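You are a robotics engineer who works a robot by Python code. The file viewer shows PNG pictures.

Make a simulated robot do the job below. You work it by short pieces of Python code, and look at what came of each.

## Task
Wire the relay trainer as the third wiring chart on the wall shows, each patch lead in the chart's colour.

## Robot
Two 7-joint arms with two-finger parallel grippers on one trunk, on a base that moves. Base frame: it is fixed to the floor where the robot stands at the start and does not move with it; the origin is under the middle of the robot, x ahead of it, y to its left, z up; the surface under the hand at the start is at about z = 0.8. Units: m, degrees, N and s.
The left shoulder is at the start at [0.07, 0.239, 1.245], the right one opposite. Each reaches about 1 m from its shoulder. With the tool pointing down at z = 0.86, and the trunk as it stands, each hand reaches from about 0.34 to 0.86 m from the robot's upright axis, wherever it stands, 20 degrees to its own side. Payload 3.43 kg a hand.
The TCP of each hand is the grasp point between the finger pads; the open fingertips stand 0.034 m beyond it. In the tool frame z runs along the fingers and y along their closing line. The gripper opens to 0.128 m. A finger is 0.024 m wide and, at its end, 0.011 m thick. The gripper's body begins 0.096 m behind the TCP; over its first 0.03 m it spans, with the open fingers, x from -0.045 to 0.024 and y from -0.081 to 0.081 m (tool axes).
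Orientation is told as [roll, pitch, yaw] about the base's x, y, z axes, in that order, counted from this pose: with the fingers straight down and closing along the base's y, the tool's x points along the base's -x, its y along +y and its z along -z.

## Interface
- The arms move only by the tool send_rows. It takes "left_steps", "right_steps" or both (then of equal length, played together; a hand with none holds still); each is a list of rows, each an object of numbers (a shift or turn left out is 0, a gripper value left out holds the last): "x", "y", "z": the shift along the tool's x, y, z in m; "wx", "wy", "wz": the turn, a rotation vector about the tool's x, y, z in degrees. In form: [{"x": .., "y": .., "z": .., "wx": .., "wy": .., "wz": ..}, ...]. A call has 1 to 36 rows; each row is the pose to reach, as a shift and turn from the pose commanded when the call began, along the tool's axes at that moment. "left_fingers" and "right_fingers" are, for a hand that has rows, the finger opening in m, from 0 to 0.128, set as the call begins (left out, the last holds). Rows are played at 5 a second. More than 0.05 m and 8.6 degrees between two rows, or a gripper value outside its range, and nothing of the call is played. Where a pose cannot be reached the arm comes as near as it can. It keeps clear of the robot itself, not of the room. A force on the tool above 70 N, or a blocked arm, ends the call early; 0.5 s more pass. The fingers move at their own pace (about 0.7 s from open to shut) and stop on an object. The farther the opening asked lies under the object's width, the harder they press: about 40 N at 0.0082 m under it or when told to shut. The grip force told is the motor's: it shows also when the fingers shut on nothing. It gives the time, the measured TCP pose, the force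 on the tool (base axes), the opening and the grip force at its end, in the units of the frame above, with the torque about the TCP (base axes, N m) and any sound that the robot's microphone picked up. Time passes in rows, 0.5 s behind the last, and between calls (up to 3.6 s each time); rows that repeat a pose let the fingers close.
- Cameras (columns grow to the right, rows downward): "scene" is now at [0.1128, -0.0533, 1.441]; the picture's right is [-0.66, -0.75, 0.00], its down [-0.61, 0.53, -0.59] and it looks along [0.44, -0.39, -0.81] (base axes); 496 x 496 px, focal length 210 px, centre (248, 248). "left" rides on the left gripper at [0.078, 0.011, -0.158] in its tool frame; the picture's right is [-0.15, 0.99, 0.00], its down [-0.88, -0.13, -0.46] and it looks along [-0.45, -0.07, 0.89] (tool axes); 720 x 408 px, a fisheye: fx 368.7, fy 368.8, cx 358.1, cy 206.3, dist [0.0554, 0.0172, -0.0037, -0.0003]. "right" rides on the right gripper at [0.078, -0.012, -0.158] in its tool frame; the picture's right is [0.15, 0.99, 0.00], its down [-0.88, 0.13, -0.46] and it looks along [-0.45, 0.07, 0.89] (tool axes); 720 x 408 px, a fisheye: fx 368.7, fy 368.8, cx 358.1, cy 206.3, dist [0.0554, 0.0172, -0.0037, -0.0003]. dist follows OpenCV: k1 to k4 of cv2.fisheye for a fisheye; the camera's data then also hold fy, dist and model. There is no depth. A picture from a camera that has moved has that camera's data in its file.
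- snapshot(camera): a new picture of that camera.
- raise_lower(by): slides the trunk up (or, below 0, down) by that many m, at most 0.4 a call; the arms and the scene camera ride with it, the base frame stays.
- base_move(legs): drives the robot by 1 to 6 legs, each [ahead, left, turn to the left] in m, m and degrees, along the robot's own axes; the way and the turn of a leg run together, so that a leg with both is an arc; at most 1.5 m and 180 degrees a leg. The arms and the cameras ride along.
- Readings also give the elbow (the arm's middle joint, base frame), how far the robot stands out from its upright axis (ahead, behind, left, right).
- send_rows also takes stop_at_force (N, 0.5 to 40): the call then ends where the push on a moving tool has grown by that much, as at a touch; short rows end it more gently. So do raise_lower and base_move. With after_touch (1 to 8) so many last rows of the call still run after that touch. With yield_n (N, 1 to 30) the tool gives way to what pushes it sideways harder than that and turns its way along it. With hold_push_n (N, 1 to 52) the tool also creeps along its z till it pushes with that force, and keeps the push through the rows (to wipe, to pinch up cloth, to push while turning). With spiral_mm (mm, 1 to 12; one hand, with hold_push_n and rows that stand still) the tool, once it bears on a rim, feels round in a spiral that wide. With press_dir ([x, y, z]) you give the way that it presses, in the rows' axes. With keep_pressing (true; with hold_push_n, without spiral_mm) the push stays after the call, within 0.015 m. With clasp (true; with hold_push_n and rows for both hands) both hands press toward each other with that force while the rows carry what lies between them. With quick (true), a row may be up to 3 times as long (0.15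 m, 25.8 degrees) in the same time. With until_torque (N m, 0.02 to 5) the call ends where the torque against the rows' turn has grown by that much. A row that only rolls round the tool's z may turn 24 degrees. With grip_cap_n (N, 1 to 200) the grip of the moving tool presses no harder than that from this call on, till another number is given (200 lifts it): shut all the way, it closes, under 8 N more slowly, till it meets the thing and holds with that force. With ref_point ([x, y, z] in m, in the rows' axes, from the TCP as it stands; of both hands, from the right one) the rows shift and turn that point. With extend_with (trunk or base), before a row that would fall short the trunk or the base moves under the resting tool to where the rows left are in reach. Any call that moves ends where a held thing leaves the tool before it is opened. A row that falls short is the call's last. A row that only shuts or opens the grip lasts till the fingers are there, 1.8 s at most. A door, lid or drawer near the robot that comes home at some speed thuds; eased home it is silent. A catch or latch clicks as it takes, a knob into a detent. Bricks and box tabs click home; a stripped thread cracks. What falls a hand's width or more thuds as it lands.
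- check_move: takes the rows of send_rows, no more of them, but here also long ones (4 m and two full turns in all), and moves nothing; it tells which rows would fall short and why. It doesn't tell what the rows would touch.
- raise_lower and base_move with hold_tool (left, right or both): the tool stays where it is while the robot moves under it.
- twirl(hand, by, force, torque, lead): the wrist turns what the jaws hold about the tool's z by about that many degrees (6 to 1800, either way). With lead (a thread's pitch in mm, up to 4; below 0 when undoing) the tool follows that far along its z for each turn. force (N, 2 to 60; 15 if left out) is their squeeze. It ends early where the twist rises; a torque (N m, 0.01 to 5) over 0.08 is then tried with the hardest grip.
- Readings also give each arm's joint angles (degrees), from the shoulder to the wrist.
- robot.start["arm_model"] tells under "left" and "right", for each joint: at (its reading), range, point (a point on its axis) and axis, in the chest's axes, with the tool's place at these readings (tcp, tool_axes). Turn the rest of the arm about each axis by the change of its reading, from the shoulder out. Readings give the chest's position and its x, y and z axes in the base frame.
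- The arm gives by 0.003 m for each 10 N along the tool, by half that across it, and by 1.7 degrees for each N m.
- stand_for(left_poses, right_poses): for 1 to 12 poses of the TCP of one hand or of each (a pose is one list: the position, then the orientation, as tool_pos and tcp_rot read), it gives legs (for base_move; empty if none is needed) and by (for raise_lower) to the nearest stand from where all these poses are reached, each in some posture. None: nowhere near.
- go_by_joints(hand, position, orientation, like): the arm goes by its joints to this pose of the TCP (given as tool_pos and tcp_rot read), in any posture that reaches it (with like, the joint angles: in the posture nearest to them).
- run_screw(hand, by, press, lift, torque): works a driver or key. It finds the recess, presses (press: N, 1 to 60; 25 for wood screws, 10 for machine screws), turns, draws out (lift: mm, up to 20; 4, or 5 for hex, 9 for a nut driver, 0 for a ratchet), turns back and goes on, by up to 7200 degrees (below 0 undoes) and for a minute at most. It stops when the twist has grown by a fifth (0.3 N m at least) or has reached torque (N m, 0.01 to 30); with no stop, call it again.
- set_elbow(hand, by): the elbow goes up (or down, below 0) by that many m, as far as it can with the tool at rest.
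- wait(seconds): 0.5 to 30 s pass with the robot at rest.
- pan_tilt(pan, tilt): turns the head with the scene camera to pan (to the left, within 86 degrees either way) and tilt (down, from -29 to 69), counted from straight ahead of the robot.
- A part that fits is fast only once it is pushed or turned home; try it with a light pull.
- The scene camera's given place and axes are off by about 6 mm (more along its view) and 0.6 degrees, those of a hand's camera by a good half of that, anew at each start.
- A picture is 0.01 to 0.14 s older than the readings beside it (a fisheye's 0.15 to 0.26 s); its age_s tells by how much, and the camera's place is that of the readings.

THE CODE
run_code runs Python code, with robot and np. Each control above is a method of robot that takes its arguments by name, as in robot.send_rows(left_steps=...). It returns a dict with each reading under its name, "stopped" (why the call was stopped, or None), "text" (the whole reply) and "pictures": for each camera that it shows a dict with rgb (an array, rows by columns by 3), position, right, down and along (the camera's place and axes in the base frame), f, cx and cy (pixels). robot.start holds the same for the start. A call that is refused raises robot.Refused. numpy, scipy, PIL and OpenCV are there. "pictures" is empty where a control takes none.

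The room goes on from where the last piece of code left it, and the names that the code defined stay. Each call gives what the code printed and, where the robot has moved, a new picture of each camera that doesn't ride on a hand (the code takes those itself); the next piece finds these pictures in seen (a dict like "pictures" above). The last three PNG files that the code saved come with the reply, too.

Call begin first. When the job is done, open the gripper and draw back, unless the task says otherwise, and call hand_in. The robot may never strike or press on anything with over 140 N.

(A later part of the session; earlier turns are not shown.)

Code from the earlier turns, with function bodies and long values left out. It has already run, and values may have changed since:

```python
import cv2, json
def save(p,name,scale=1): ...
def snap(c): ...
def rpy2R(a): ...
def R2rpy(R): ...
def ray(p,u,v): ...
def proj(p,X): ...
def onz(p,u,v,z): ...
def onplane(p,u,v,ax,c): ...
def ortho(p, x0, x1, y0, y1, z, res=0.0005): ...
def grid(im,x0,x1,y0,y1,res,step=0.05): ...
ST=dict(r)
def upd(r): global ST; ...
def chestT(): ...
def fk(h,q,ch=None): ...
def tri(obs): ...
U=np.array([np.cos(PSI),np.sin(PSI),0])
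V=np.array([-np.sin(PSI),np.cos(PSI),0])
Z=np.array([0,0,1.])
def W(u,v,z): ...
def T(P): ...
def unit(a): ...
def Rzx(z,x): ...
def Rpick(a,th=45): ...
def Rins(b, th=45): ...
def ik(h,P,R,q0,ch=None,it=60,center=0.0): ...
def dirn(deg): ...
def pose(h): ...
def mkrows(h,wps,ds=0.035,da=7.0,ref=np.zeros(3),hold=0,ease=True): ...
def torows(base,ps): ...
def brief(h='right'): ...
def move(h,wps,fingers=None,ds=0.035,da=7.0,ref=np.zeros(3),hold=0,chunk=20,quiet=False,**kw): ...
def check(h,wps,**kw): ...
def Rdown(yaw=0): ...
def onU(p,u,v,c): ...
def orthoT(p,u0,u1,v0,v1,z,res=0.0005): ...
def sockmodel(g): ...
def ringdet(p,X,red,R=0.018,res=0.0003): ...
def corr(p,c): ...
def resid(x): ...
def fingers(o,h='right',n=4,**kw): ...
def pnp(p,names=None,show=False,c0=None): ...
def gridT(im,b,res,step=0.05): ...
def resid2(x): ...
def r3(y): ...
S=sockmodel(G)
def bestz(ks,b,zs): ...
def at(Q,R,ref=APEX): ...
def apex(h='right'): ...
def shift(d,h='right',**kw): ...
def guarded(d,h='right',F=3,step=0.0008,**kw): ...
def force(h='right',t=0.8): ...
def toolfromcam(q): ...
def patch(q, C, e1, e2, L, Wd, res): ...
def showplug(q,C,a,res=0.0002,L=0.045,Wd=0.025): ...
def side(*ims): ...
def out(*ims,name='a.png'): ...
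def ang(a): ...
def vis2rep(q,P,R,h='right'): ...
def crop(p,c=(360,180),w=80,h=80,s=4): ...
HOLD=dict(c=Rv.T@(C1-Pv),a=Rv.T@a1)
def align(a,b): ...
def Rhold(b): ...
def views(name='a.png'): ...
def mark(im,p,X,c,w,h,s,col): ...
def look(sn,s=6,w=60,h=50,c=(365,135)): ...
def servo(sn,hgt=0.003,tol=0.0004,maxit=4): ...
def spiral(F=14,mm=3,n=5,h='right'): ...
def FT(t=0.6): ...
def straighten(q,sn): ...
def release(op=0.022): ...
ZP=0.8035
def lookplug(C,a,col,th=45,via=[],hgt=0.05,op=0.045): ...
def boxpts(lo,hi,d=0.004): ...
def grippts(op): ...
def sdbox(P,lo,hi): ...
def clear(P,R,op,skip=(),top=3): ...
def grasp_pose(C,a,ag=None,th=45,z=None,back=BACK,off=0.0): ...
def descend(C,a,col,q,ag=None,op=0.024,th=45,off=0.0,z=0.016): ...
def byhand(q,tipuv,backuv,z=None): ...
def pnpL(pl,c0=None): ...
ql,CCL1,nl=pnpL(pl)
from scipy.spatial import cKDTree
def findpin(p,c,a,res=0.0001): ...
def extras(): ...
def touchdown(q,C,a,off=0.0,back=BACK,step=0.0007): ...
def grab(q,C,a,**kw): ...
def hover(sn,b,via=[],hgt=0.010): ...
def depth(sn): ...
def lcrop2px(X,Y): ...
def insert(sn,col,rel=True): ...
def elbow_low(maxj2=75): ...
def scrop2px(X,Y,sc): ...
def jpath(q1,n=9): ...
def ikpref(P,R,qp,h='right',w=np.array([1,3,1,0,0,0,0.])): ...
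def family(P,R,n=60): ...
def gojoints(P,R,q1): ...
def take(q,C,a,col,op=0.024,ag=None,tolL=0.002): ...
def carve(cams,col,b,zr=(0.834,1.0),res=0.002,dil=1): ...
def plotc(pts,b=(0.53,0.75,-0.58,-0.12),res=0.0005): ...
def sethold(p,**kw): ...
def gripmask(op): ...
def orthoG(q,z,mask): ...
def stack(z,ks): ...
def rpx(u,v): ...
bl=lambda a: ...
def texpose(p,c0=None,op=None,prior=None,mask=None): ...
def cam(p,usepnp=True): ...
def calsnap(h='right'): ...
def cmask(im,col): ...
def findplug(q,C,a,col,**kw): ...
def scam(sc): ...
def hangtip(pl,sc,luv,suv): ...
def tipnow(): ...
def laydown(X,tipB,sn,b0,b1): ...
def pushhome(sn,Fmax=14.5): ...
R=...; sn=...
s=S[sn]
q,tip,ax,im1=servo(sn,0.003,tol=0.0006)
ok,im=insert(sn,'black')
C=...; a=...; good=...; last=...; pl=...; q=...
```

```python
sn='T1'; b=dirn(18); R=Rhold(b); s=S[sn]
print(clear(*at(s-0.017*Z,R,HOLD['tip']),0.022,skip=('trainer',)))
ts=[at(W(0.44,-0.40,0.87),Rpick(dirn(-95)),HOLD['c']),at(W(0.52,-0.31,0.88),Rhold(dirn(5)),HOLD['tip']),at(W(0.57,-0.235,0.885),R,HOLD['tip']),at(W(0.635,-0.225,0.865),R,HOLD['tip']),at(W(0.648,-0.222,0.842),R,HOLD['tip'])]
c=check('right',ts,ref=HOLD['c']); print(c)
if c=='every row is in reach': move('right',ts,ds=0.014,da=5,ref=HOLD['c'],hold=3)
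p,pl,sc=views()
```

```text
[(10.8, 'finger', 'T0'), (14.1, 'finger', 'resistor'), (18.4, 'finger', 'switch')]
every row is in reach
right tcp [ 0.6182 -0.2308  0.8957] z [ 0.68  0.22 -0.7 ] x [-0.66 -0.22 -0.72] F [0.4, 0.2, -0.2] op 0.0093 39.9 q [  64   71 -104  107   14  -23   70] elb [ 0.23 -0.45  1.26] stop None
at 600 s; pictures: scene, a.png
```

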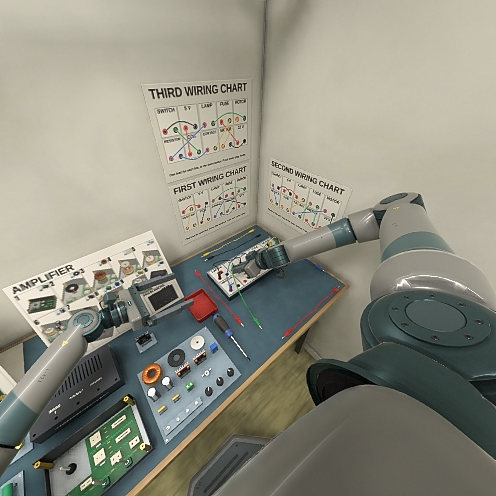

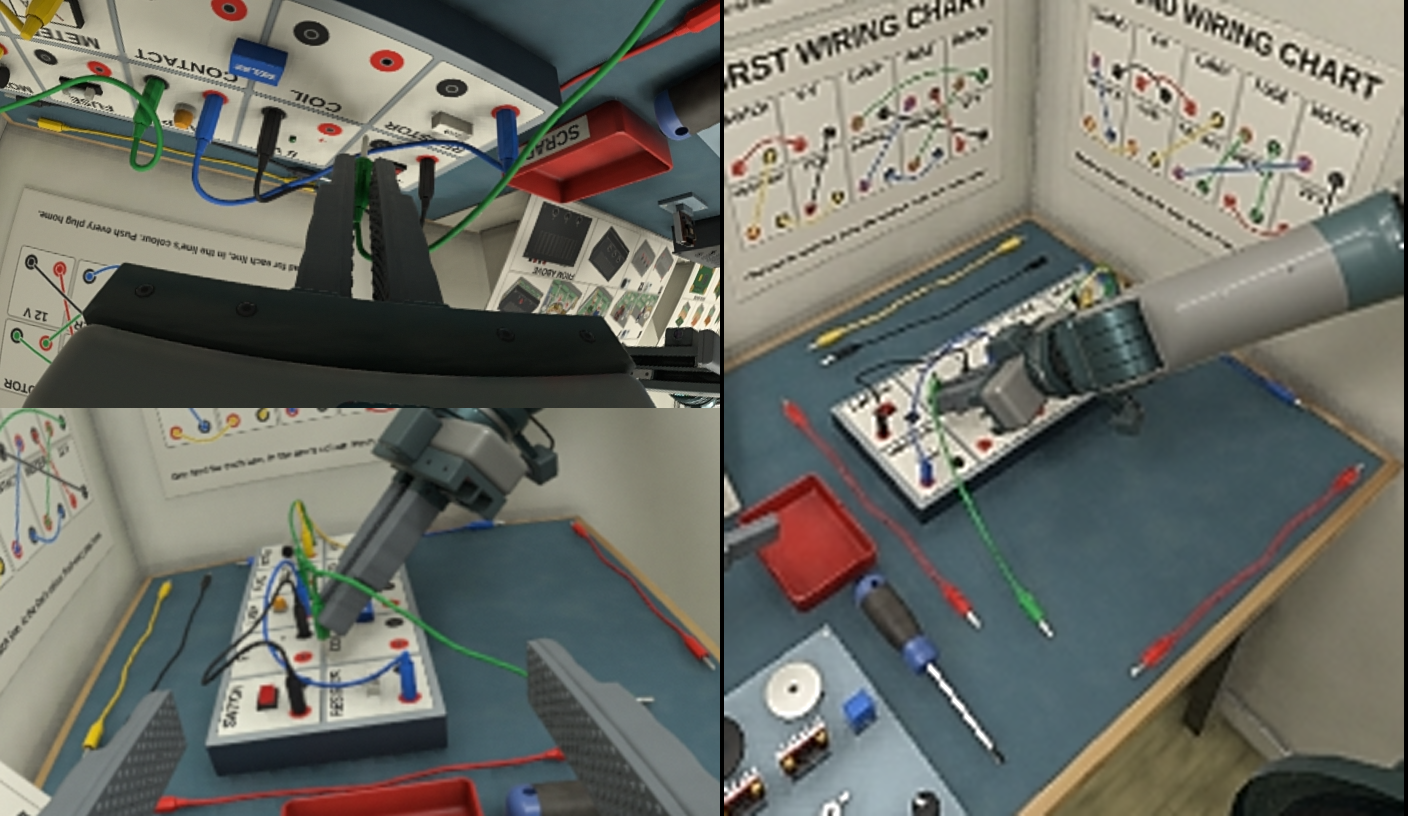

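```python
move('right',[at(s+0.007*Z-0.012*U-0.014*V,R,HOLD['tip']),at(s+0.006*Z+0.001*U+0.001*V,R,HOLD['tip'])],ds=0.005,hold=3,quiet=True)
q,tip,ax,im1=servo(sn,0.003,tol=0.0006)
pl=calsnap('left'); out(im1,crop(pl,proj(pl,s+0.02*Z).astype(int),60,50,6))
```

```text
n 36 tip-socket mm [ 0.3 -3.2  3.4] axis [-0.012 -0.001 -1.   ]
n 39 tip-socket mm [0.3 0.6 3.1] axis [-0.012 -0.    -1.   ]
n 40 tip-socket mm [-0.1 -0.2  2.8] axis [-0.012  0.    -1.   ]
at 604 s; pictures: scene, a.png
```

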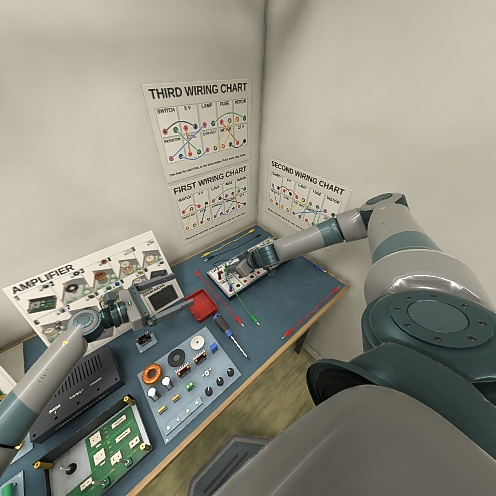

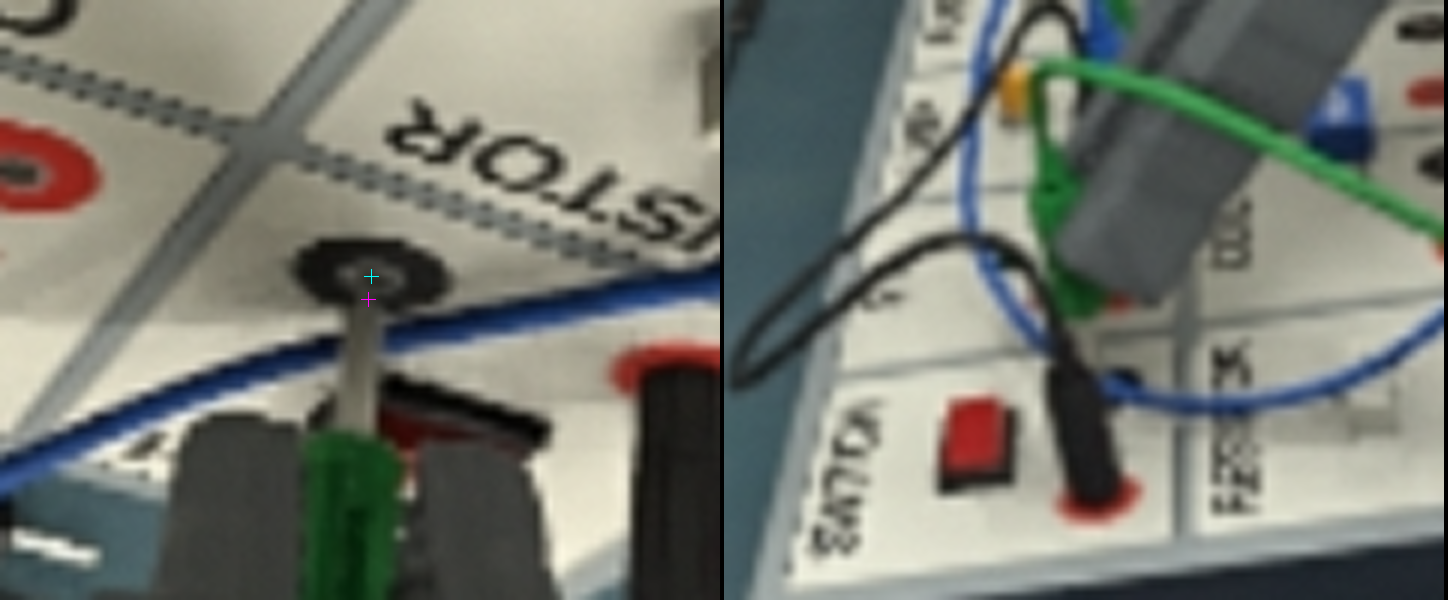

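```python
d=dirn(55)*0.014
P,Rr=pose('right'); print(clear(P+d,Rr,0.0095,skip=('trainer',)))
shift(d,ds=0.003,hold=5,quiet=True); pa=calsnap()
shift(-d,ds=0.003,hold=4,quiet=True)
q,tip,ax,im1=servo(sn,0.003,tol=0.0006)
out(crop(pa,(365,135),60,50,6),im1)
```

```text
[(4.4, 'finger', 'T0'), (20.8, 'finger', 'switch'), (38.0, 'finger', 'resistor')]
n 38 tip-socket mm [-0.  -0.1  2.7] axis [-0.012 -0.    -1.   ]
at 608 s; pictures: scene, a.png
```

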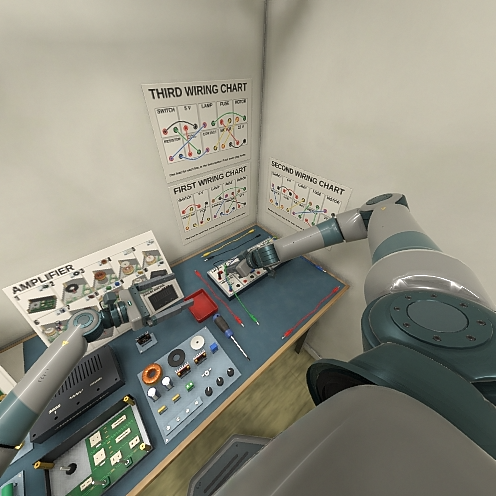

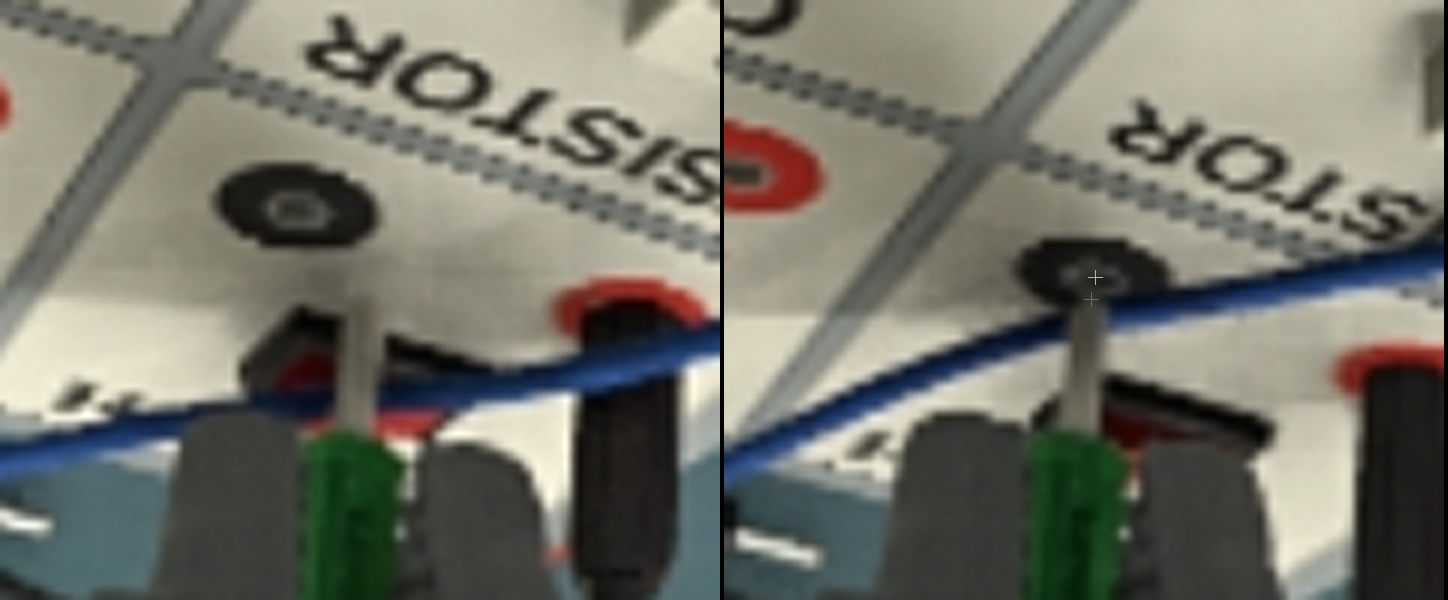

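```python
shift(-d*1.3,ds=0.003,hold=6,quiet=True)
pa=calsnap(); qa,n=cam(pa); pl=calsnap('left'); ql,_,nl=pnpL(pl,CCL1); print(n,nl)
def centre_line(q,col,u0,u1,v0,v1,axis=0):
    im=q['rgb'].astype(float); r,g,b=im[...,0],im[...,1],im[...,2]
    w={'blue':b-np.maximum(r,g),'green':g-np.maximum(r,b),'yellow':np.minimum(r,g)-b-40,'red':r-np.maximum(g,b)}[col]; w=np.clip(w-8,0,None); o=[]
    for u in range(u0,u1):
        c=w[v0:v1,u]
        if c.sum()>25: o.append((u,v0+(c*np.arange(len(c))).sum()/c.sum()))
    return np.array(o)
ul=proj(ql,s).astype(int); print(ul, proj(qa,s))
out(crop(pa,(380,135),70,50,5),crop(pl,ul,50,50,5))
```

```text
41 2
[327 171] [381.0366 143.3197]
at 611 s; pictures: scene, a.png
```

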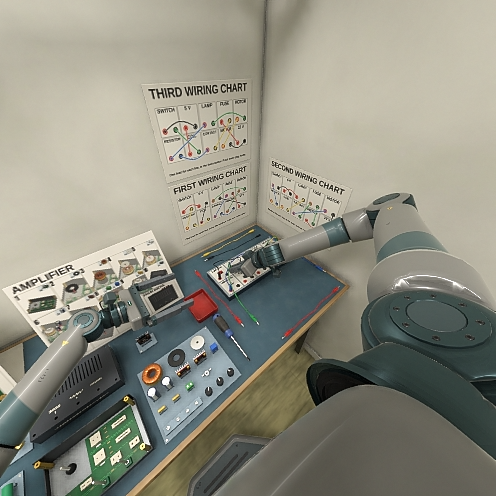

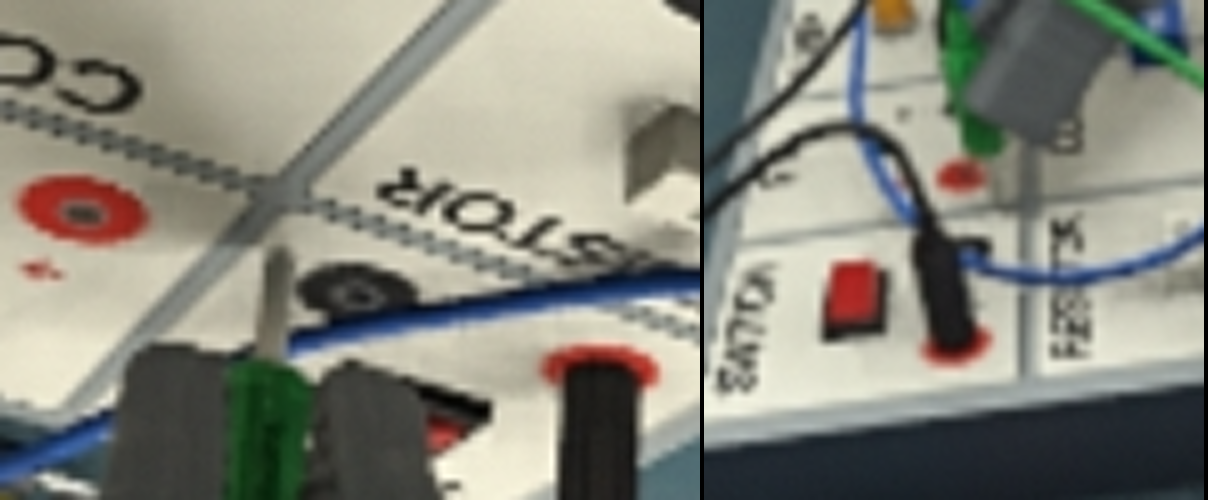

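```python
LM=np.ones((408,720),np.uint8); LM[260:]=0
def lcam(pl):
    q,n,e=texpose(pl,c0=CCL1,prior=CCL1,mask=LM); return q,n,e
ql,nl,el=lcam(pl); print(nl,el)
cr=centre_line(qa,'blue',370,415,138,158); cl=centre_line(ql,'blue',300,352,160,186)
dense=np.vstack([np.linspace(cl[i],cl[i+1],10) for i in range(len(cl)-1)]); tr=cKDTree(dense)
for uv in cr[::4]:
    X=qa['position']+np.linspace(0.17,0.25,800)[:,None]*ray(qa,*uv); dd,_=tr.query(proj(ql,X)); Y=T(X[dd.argmin()]-s)*1e3; print(uv.round(1),Y.round(1),'r',np.hypot(Y[0],Y[1]).round(1),round(dd.min(),2))
```

```text
14 0.292547062656443
[370.  153.3] [ 6.7 -4.2  5.8] r 7.9 0.15
[374.  152.4] [ 5.2 -2.1  5.1] r 5.6 0.16
[378.  151.2] [ 3.6 -0.   4.2] r 3.6 0.59
[382.  150.4] [2.1 2.1 3.7] r 3.0 0.57
[386.  149.7] [0.7 4.3 3.1] r 4.3 0.32
[390. 149.] [-0.7  6.4  2.5] r 6.5 0.05
[394.  148.4] [-3.5  7.9  2.8] r 8.7 0.03
[398.  148.1] [-5.7  9.7  2.9] r 11.2 0.03
[402.  147.2] [-7.6 11.5  2.6] r 13.8 0.04
[406.  146.7] [-9.4 13.4  2.4] r 16.4 0.03
[410. 146.] [-11.9  14.9   2.5] r 19.1 0.03
[414.  145.3] [-14.4  16.4   2.5] r 21.8 0.05
at 611 s; pictures: none, as the robot has not moved
```

```python
def tipto(X,ds=0.004,hold=2):
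    p=calsnap(); q,n=cam(p); Pv,Rv=toolfromcam(q); shift(X-(Pv+Rv@HOLD['tip']),ds=ds,hold=hold,quiet=True)
nn=dirn(55)
tipto(s-0.012*nn+0.014*Z); tipto(s+0.0105*nn+0.014*Z); tipto(s+0.0105*nn+0.005*Z); tipto(s+0.0105*nn+0.002*Z)
q,tip,ax,im0=look(sn)
shift(-0.03*nn,ds=0.0015,hold=6,quiet=True,chunk=30)
q,tip,ax,im1=look(sn)
tipto(s+0.003*Z,hold=5)
q,tip,ax,im2=look(sn)
out(*[cv2.resize(i,None,fx=0.66,fy=0.66) for i in (im0,im1,im2)])
```

```text
n 33 tip-socket mm [6.3 8.7 1.8] axis [-0.012  0.    -1.   ]
n 41 tip-socket mm [-10.5 -16.1   1.3] axis [-0.012  0.    -1.   ]
n 36 tip-socket mm [ 0.3 -0.3  3.3] axis [-0.012 -0.    -1.   ]
at 623 s; pictures: scene, a.png
```

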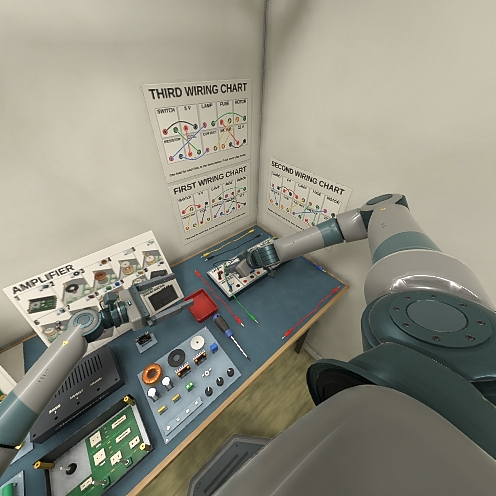

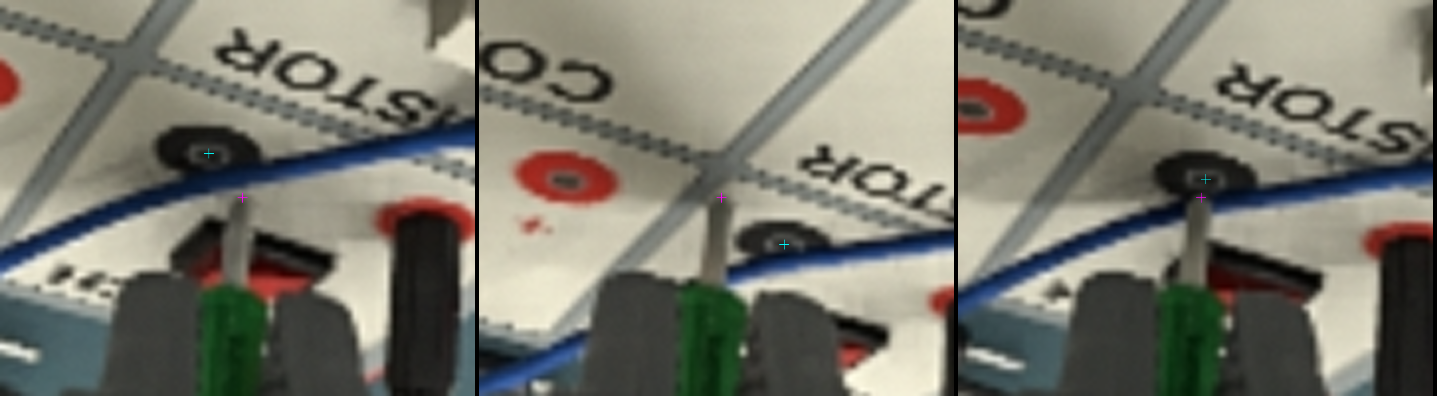

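```python
P,Rr=pose('right')
for off in [(-0.03,0.008),(-0.03,0.04),(-0.03,0.062)]:
    print(off,clear(*at(s+W(off[0],off[1],0.002),Rr,HOLD['tip']),0.0095,skip=('trainer',)))
tipto(s+W(-0.012,-0.006,0.006)); tipto(s+W(-0.028,0.008,0.002))
shift(0.05*V,ds=0.003,hold=8,quiet=True,chunk=30,stop_at_force=5)
pa=calsnap(); pl=calsnap('left')
shift(-0.05*V,ds=0.005,hold=3,quiet=True); tipto(s+W(-0.012,-0.016,0.004),hold=6)
pb=calsnap(); pl2=calsnap('left')
out(np.vstack([crop(pa,(365,135),80,50,4),crop(pb,(400,135),80,50,4)]),np.vstack([crop(pl,(345,165),80,50,4),crop(pl2,(345,165),80,50,4)]))
```

```text
(-0.03, 0.008) [(12.5, 'finger', 'resistor'), (23.4, 'finger', 'B0'), (29.0, 'finger', 'T0')]
(-0.03, 0.04) [(9.0, 'finger', 'B0'), (13.2, 'finger', 'resistor'), (18.9, 'finger', 'T0')]
(-0.03, 0.062) [(13.7, 'finger', 'B0'), (16.1, 'finger', 'resistor'), (18.3, 'finger', 'T0')]
at 637 s; pictures: scene, a.png
```

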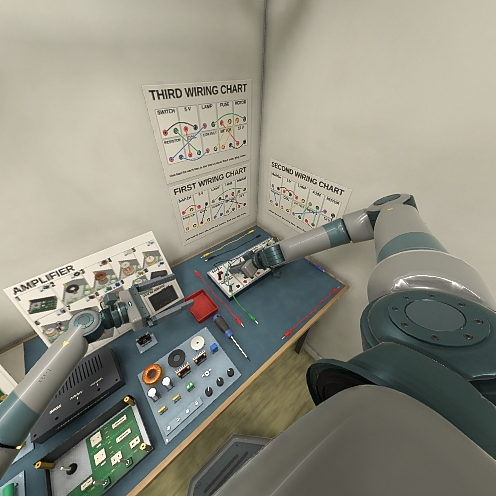

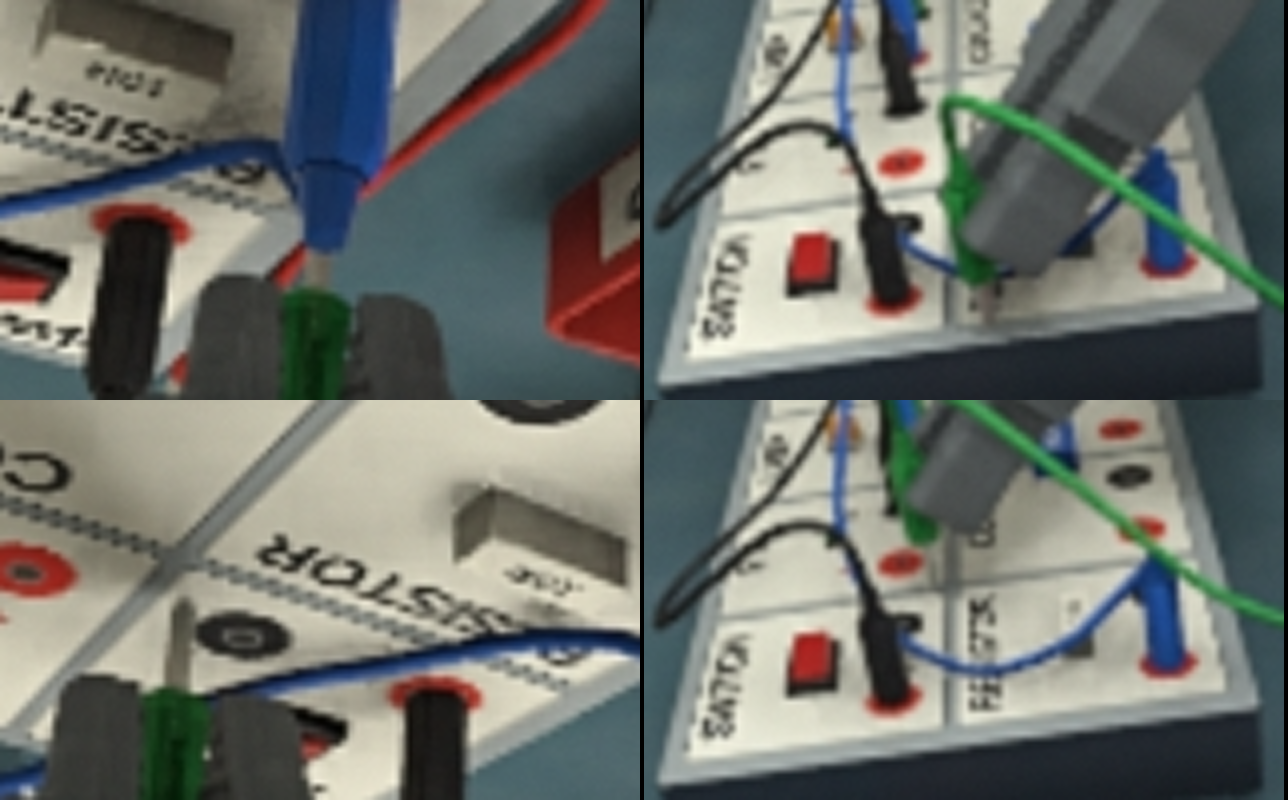

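```python
qa,n=cam(pb); ql,nl,el=lcam(pl2); print(n,nl,el)
cr=centre_line(qa,'blue',374,420,140,165); cl=centre_line(ql,'blue',305,360,160,188)
dense=np.vstack([np.linspace(cl[i],cl[i+1],10) for i in range(len(cl)-1)]); tr=cKDTree(dense)
for uv in cr[::4]:
    X=qa['position']+np.linspace(0.17,0.25,800)[:,None]*ray(qa,*uv); dd,_=tr.query(proj(ql,X)); Y=T(X[dd.argmin()]-s)*1e3; print(uv.round(1),Y.round(1),'r',np.hypot(Y[0],Y[1]).round(1),round(dd.min(),2))
q,tip,ax,im1=servo(sn,0.003,tol=0.0006); out(im1)
```

```text
42 18 0.30112771219564893
[383.  156.9] [4.3 4.9 6.7] r 6.5 6.69
[387.  156.6] [3.  7.2 6.3] r 7.8 5.17
[391.  155.8] [1.5 9.4 5.6] r 9.5 3.4
[395.  154.9] [ 0.  11.5  4.9] r 11.5 1.58
[399.  154.2] [-1.5 13.7  4.4] r 13.7 0.05
[403.  153.5] [-3.9 15.4  4.3] r 15.8 0.04
[407. 153.] [-5.5 17.4  4. ] r 18.3 0.01
[411.  152.5] [-7.3 19.4  3.7] r 20.8 0.06
[415.  151.7] [-9.3 21.3  3.4] r 23.2 0.06
[419.  151.2] [-11.2  23.2   3.2] r 25.7 0.05
n 42 tip-socket mm [-12.4 -15.7   4. ] axis [-0.011  0.    -1.   ]
n 42 tip-socket mm [-0.4 -0.2  3. ] axis [-0.012 -0.    -1.   ]
at 639 s; pictures: scene, a.png
```

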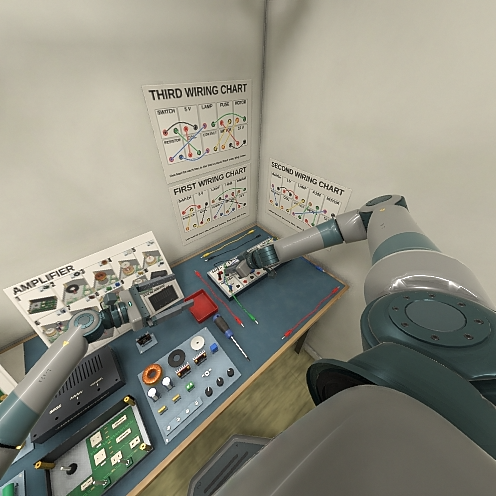

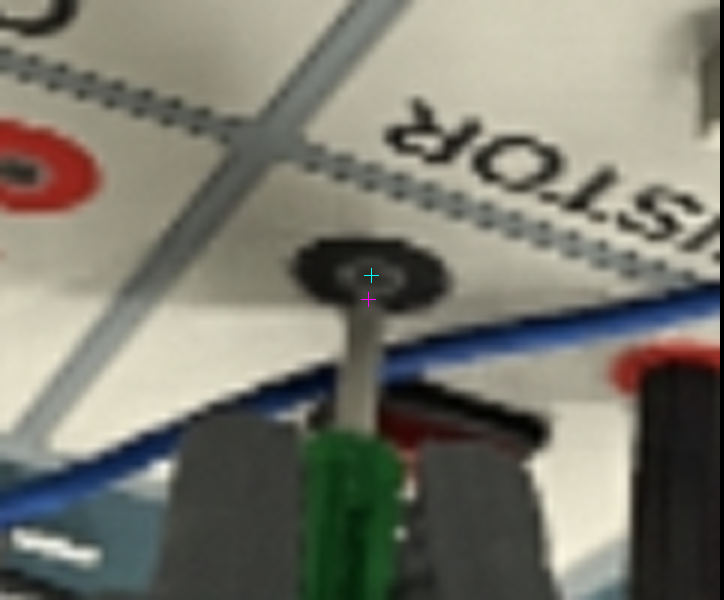

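```python
ok,im=insert(sn,'green'); print(ok)
p,pl,sc=views(); out(im,crop(p,(365,135),60,50,5),crop(pl,(330,165),50,50,5),name='b.png')
```

```text
guarded: [] moved [-0.0006 -0.0002 -0.0119] F [-1.9, -0.6, 2.8]
  entry [-0.5 -0.2 -7.7] n 35
  push: -10.7/4N -11.7/8N -12.5/11N -13.0/12N -16.1/9N* -17.1/10N -17.1/13N -17.1/17N snap True lat [-0.1 -0.2] [-6.1 -3.1 16.6] n 31
  unloaded [-1.6 -0.8  4.2] [ -0.2  -0.2 -17.1]
True
at 658 s; pictures: scene, a.png, b.png
```

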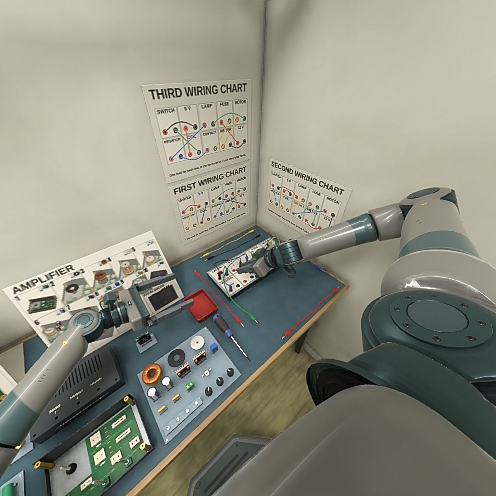

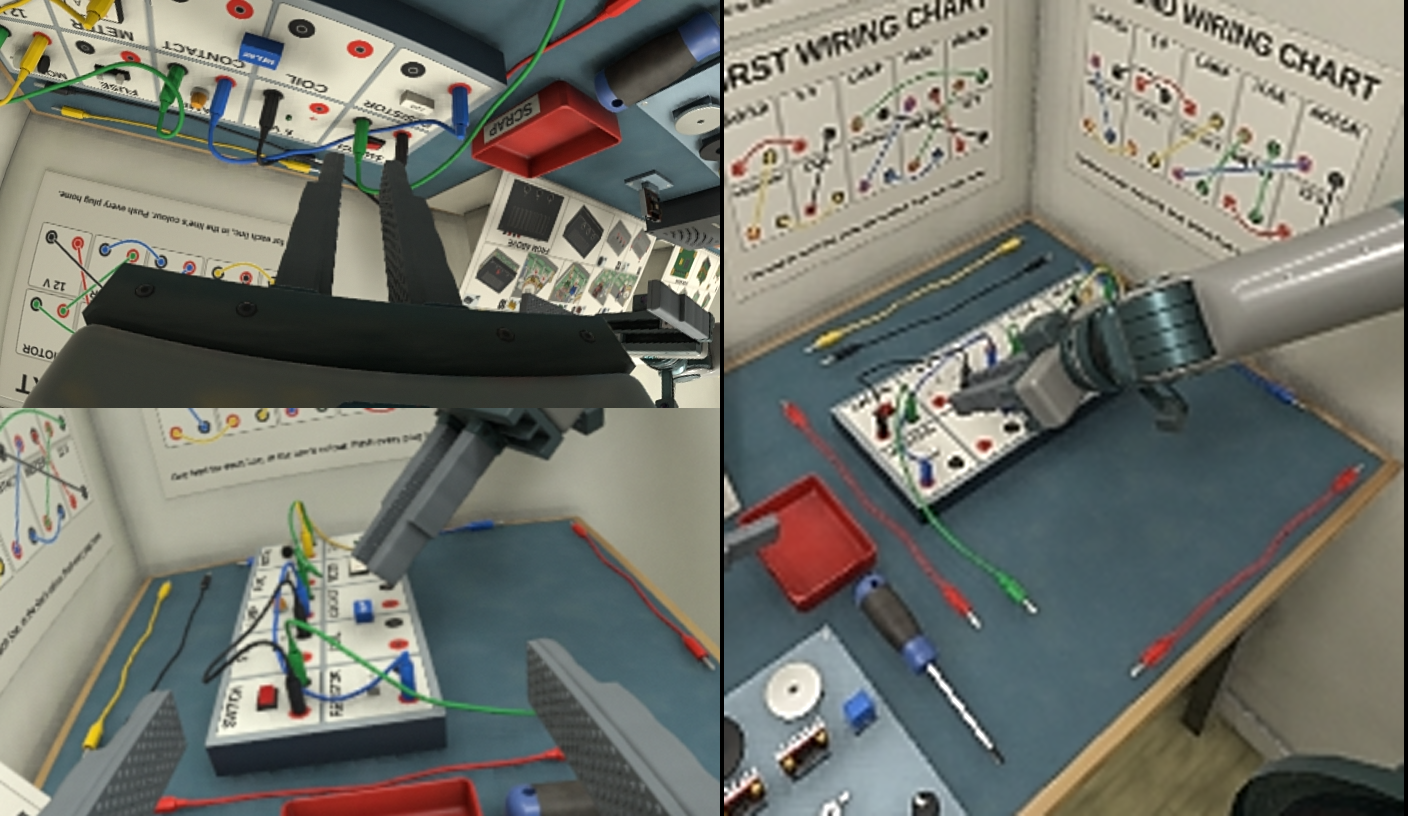

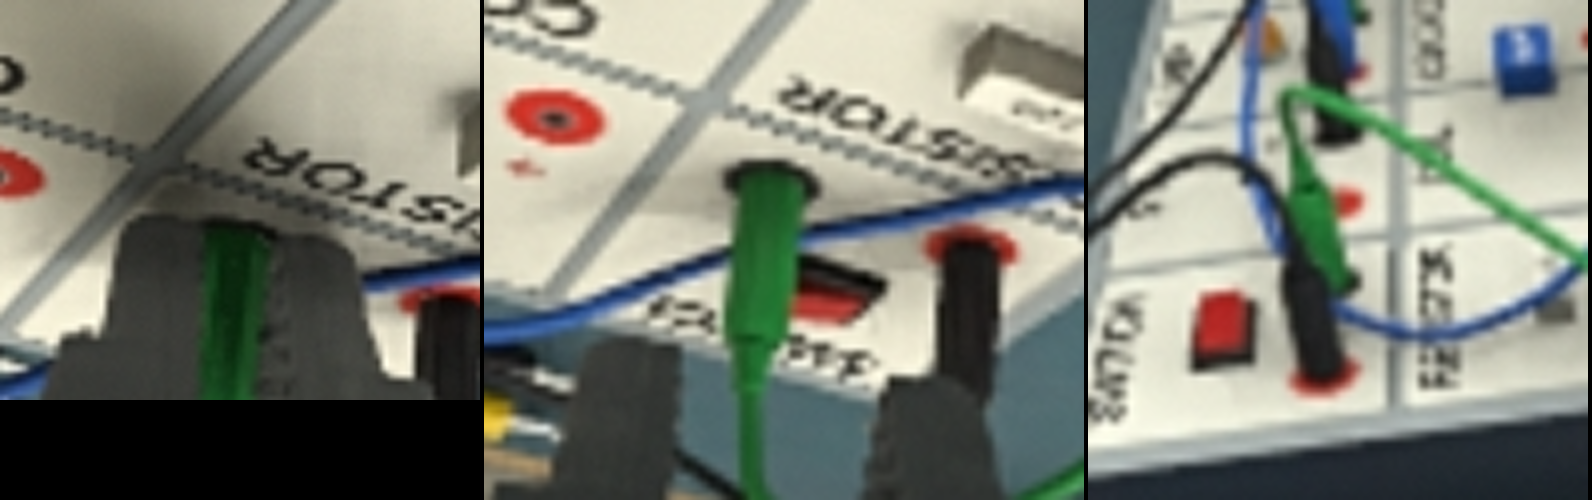

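```python
C=W(0.313,-0.533,ZP); a=dirn(-92)
res=lookplug(C,a,'red',via=[at(W(0.50,-0.32,0.96),Rins(dirn(-10),65)),at(W(0.39,-0.46,0.93),Rpick(dirn(-100),30))],hgt=0.05)
if res:
    q,C,a,info=res; print(clear(*grasp_pose(C,a),0.024)); out(q['rgb'],showplug(q,C,a))
```

```text
right tcp [ 0.3152 -0.499   0.887 ] z [-0.03 -0.71 -0.7 ] x [-0.02 -0.7   0.71] F [0.0, 0.6, -0.6] op 0.0443 0.0 q [  56   85 -108  117   28  -85  -30] elb [ 0.14 -0.48  1.3 ] stop None
look 0 [ 0.3205 -0.5291  0.8035] -90.3 [0.0305 0.0114] out 0.739
[(67.5, 'finger', 'sidewall'), (67.9, 'body', 'table'), (131.8, 'cam', 'sidewall')]
at 664 s; pictures: scene, a.png
```

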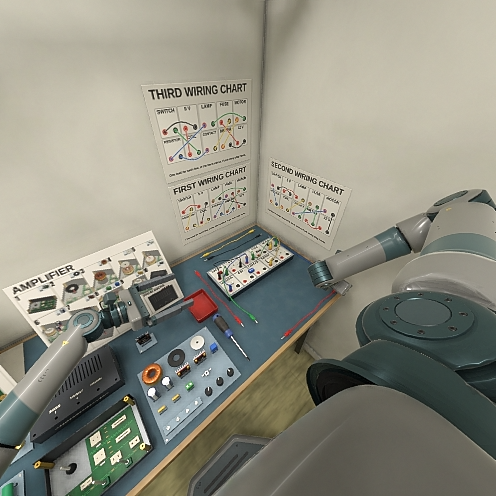

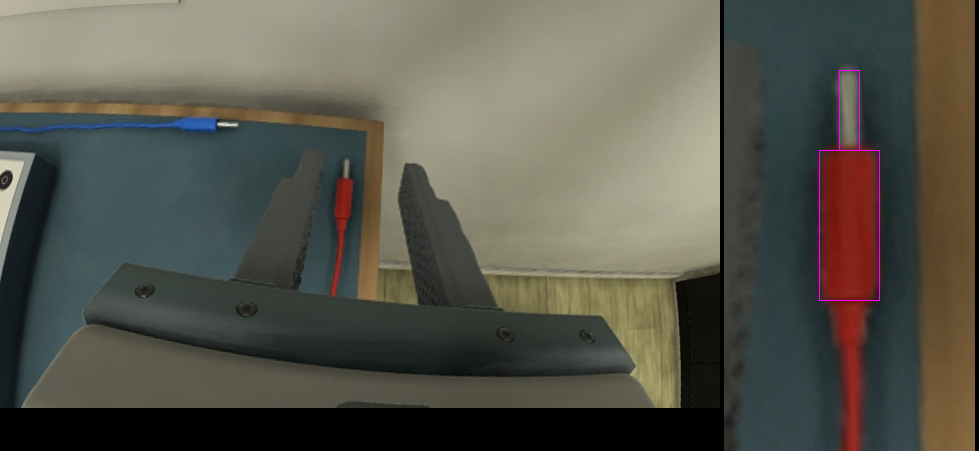

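```python
good,ims,last=take(q,C,a,'red'); print(good)
if good:
    sn='T2'; b=dirn(10); R=Rhold(b); s=S[sn]
    print(clear(*at(s-0.017*Z,R,HOLD['tip']),0.022,skip=('trainer',)))
    ts=[at(W(0.38,-0.495,0.85),Rpick(dirn(-90)),HOLD['c']),at(W(0.46,-0.44,0.87),Rpick(dirn(-95),30),HOLD['c']),at(W(0.54,-0.34,0.875),Rhold(dirn(0)),HOLD['tip']),at(W(0.59,-0.26,0.875),R,HOLD['tip'])]
    c=check('right',ts,ref=HOLD['c']); print(c)
    if c=='every row is in reach':
        move('right',ts,ds=0.014,da=5,ref=HOLD['c'])
        hover(sn,b); q,tip,ax,im1=servo(sn,0.003,tol=0.0006); ims.append(im1[50:500,100:650])
    p,pl,sc=views()
out(*ims,name='b.png')
```

```text
relook 0 [ 0.3196 -0.5281  0.8035] -90.5 [0.03   0.0109] apex-want mm [-0.4  0.6  7.5]
  guarded: ["stopped in row 19 (right hand): the force on the tool changed by as much as was asked; the commanded pose now lies on the row's line, as far along as the tool got"] moved [ 0.0014  0.0009 -0.0109] F [0.3, -0.1, 1.2]
  touch: n 0 apex vis [ 0.3213 -0.5226  0.8005] rep [ 0.3215 -0.5215  0.8001]
  hold: pin 17.3..32.5 y 0.3 c [-0.0042  0.      0.0377] a [ 0.7071 -0.      0.7071] op 0.0097
True
[(9.3, 'finger', 'T3'), (10.0, 'finger', 'T1'), (18.6, 'finger', 'relay')]
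every row is in reach
right tcp [ 0.5626 -0.2628  0.9307] z [ 0.7   0.12 -0.71] x [-0.7  -0.12 -0.71] F [-1.0, 0.6, 0.6] op 0.0097 40.1 q [ 56  80 -94 118  13 -32  73] elb [ 0.17 -0.47  1.28] stop None
clear [(9.3, 'finger', 'T3'), (10.0, 'finger', 'T1'), (19.1, 'finger', 'relay')]
right tcp [ 0.6366 -0.248   0.8968] z [ 0.7   0.12 -0.71] x [-0.7  -0.12 -0.71] F [-0.5, 1.1, 0.2] op 0.0097 39.8 q [ 57  70 -93 106  19 -30  69] elb [ 0.23 -0.44  1.24] stop None
n 42 tip-socket mm [-3.8 -2.9  8.2] axis [-0.004 -0.001 -1.   ]
n 40 tip-socket mm [-0.3 -0.5  2.8] axis [-0.003 -0.002 -1.   ]
n 40 tip-socket mm [ 0.3 -0.   2.3] axis [-0.004 -0.002 -1.   ]
at 687 s; pictures: scene, a.png, b.png
```

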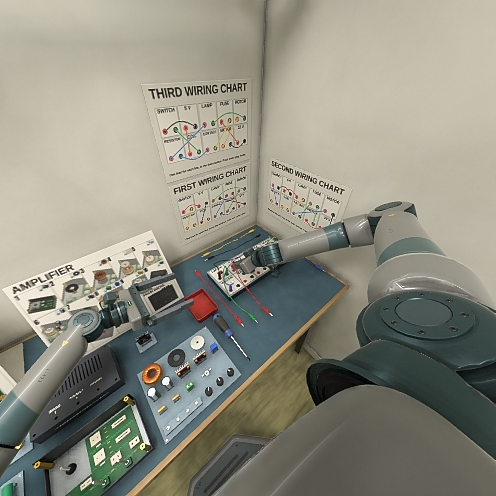

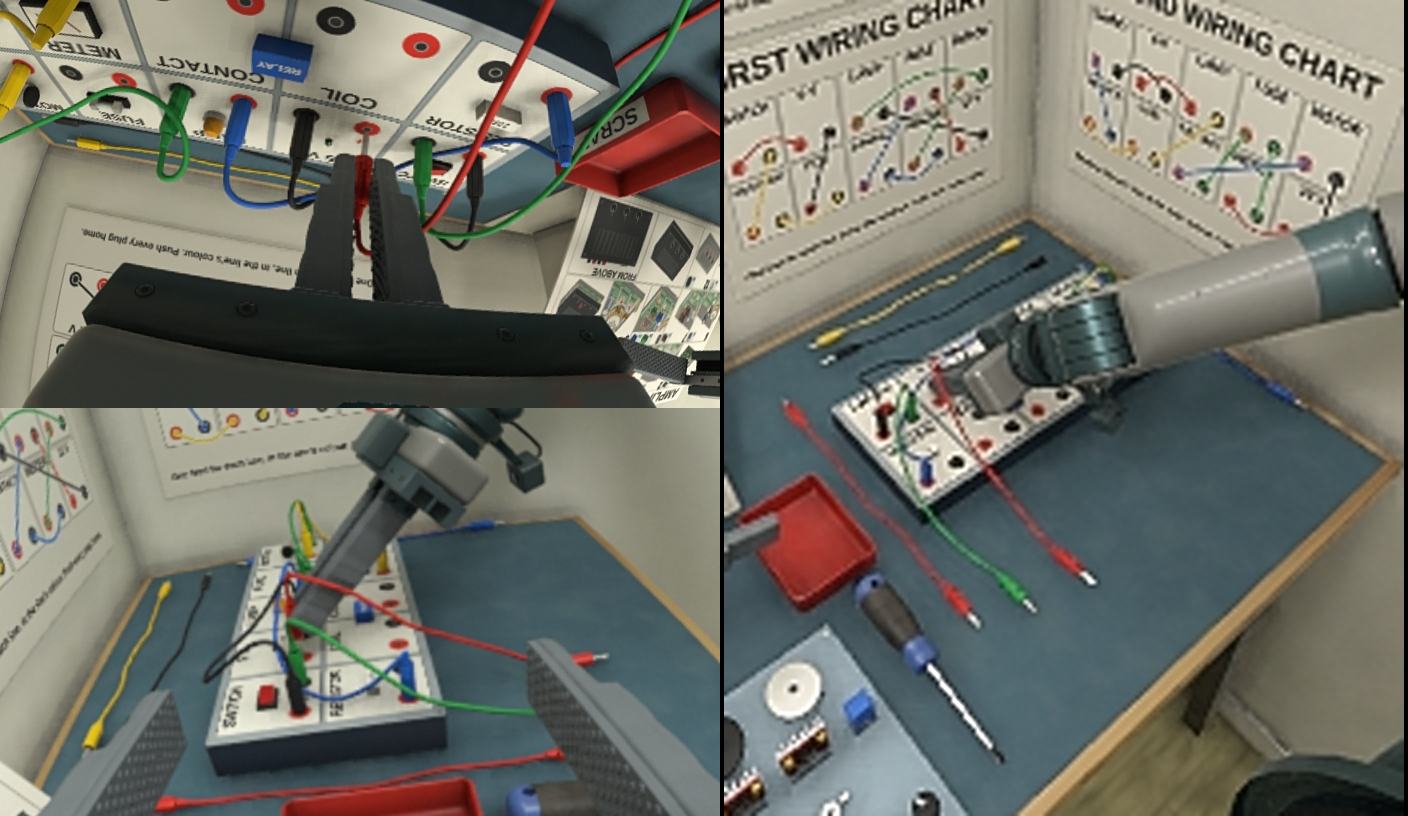

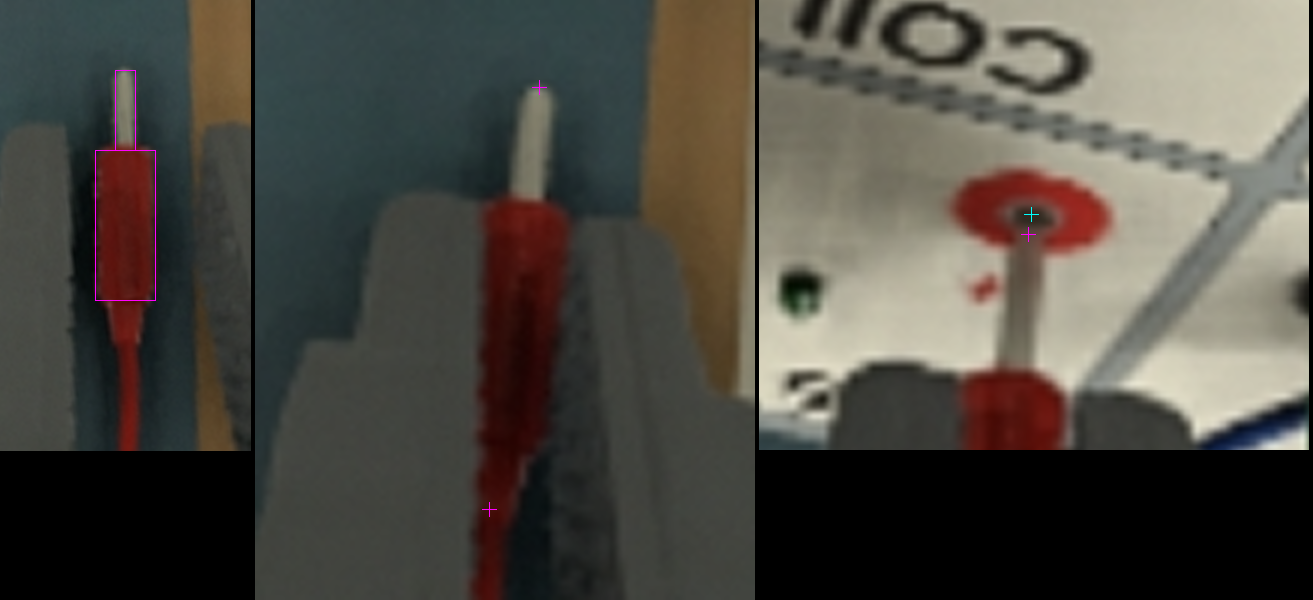

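```python
ok,im=insert(sn,'red'); print(ok)
if ok:
    sc=snap('scene'); qs,_,_=scam(sc)
    C,a=byhand(qs,scrop2px(1096,584,sc),scrop2px(1054,548,sc)); print(T(C),ang(a))
    res=lookplug(C,a,'red',via=[at(W(0.55,-0.25,0.97),Rzx(-Z,dirn(185)))],hgt=0.06)
    if res: q,C,a,info=res; print(clear(*grasp_pose(C,a),0.024)); out(q['rgb'],showplug(q,C,a))
else: out(im)
```

```text
guarded: [] moved [ 0.0009 -0.0011 -0.0116] F [-3.5, -0.5, 3.5]
  entry [-0.3 -0.2 -7.6] n 40
  push: -11.2/5N -12.2/9N -12.9/11N -15.6/8N* -17.0/9N -17.2/12N -17.2/13N -17.2/17N snap True lat [ 0.1 -0.2] [-5.7 -2.3 17.2] n 40
  unloaded [-2.3 -1.6  3.5] [  0.1  -0.2 -17.2]
True
len 0.0562
[ 0.432  -0.2285  0.8035] -175.78621960048528
right tcp [ 0.4676 -0.2271  0.8956] z [-0.71 -0.05 -0.71] x [-0.7  -0.05  0.71] F [0.4, -0.8, 0.5] op 0.0448 0.1 q [  70   48 -102   80  102 -101   27] elb [ 0.37 -0.36  1.23] stop None
look 0 [ 0.4384 -0.2259  0.8035] -174.4 [0.0308 0.0116] out 0.618
[(17.0, 'body', 'B0'), (34.8, 'body', 'trainer'), (36.3, 'body', 'relay')]
at 711 s; pictures: scene, a.png
```

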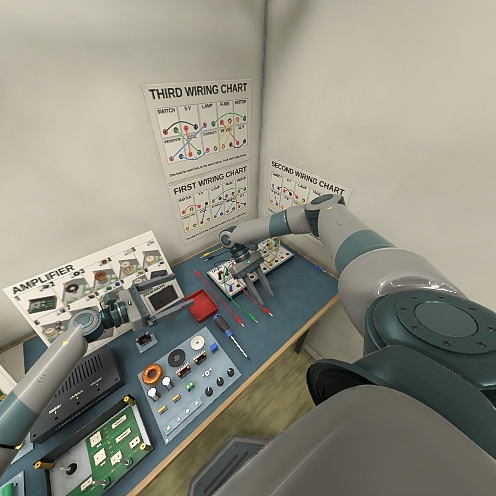

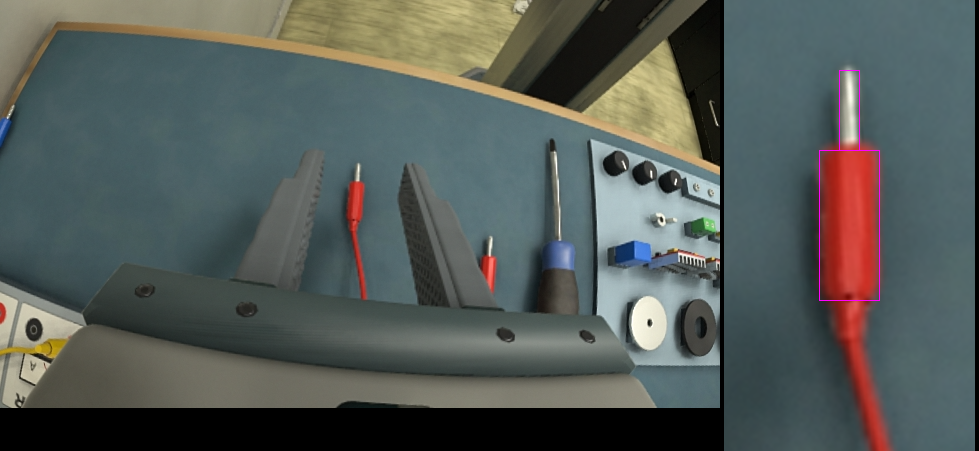

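```python
good,ims,last=take(q,C,a,'red'); print(good)
if good:
    sn='B2'; b=dirn(0); R=Rhold(b); s=S[sn]
    ts=[at(W(0.49,-0.23,0.88),Rpick(a),HOLD['c']),at(W(0.57,-0.24,0.95),Rzx(-Z,dirn(182)),HOLD['c']),at(W(0.65,-0.242,0.925),R,HOLD['tip']),at(W(0.60,-0.242,0.88),R,HOLD['tip']),at(s+0.02*Z,R,HOLD['tip'])]
    c=check('right',ts,ref=HOLD['c']); print(c)
    if c=='every row is in reach': move('right',ts,ds=0.016,da=5,ref=HOLD['c'],hold=3)
    q,tip,ax,im1=servo(sn,0.003,tol=0.0006); ims.append(im1[50:500,100:650])
    p,pl,sc=views()
out(*ims,name='b.png')
```

```text
relook 0 [ 0.4379 -0.2272  0.8035] -174.2 [0.0305 0.0112] apex-want mm [0.8 0.5 6.5]
  guarded: ["stopped in row 18 (right hand): the force on the tool changed by as much as was asked; the commanded pose now lies on the row's line, as far along as the tool got"] moved [ 0.0003 -0.0001 -0.0096] F [-1.0, 0.7, 1.7]
  touch: n 0 apex vis [ 0.4434 -0.2272  0.8004] rep [ 0.4439 -0.2271  0.8015]
  hold: pin 17.4..32.3 y 0.4 c [-0.0043  0.      0.0375] a [ 0.7083 -0.      0.7059] op 0.0095
True
every row is in reach
right tcp [ 0.557  -0.2417  0.9073] z [ 0.71  0.   -0.71] x [-0.71 -0.   -0.71] F [0.1, -0.3, -0.6] op 0.0094 40.1 q [ 51  75 -93 120   5 -46  87] elb [ 0.2  -0.46  1.25] stop None
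n 45 tip-socket mm [-2.5 -0.9 18.9] axis [-0.006 -0.001 -1.   ]
n 44 tip-socket mm [0.4 0.5 2.6] axis [-0.007 -0.    -1.   ]
n 41 tip-socket mm [-0.2 -0.7  2.9] axis [-0.007 -0.001 -1.   ]
n 45 tip-socket mm [0.1 0.2 2.7] axis [-0.007 -0.001 -1.   ]
at 731 s; pictures: scene, a.png, b.png
```

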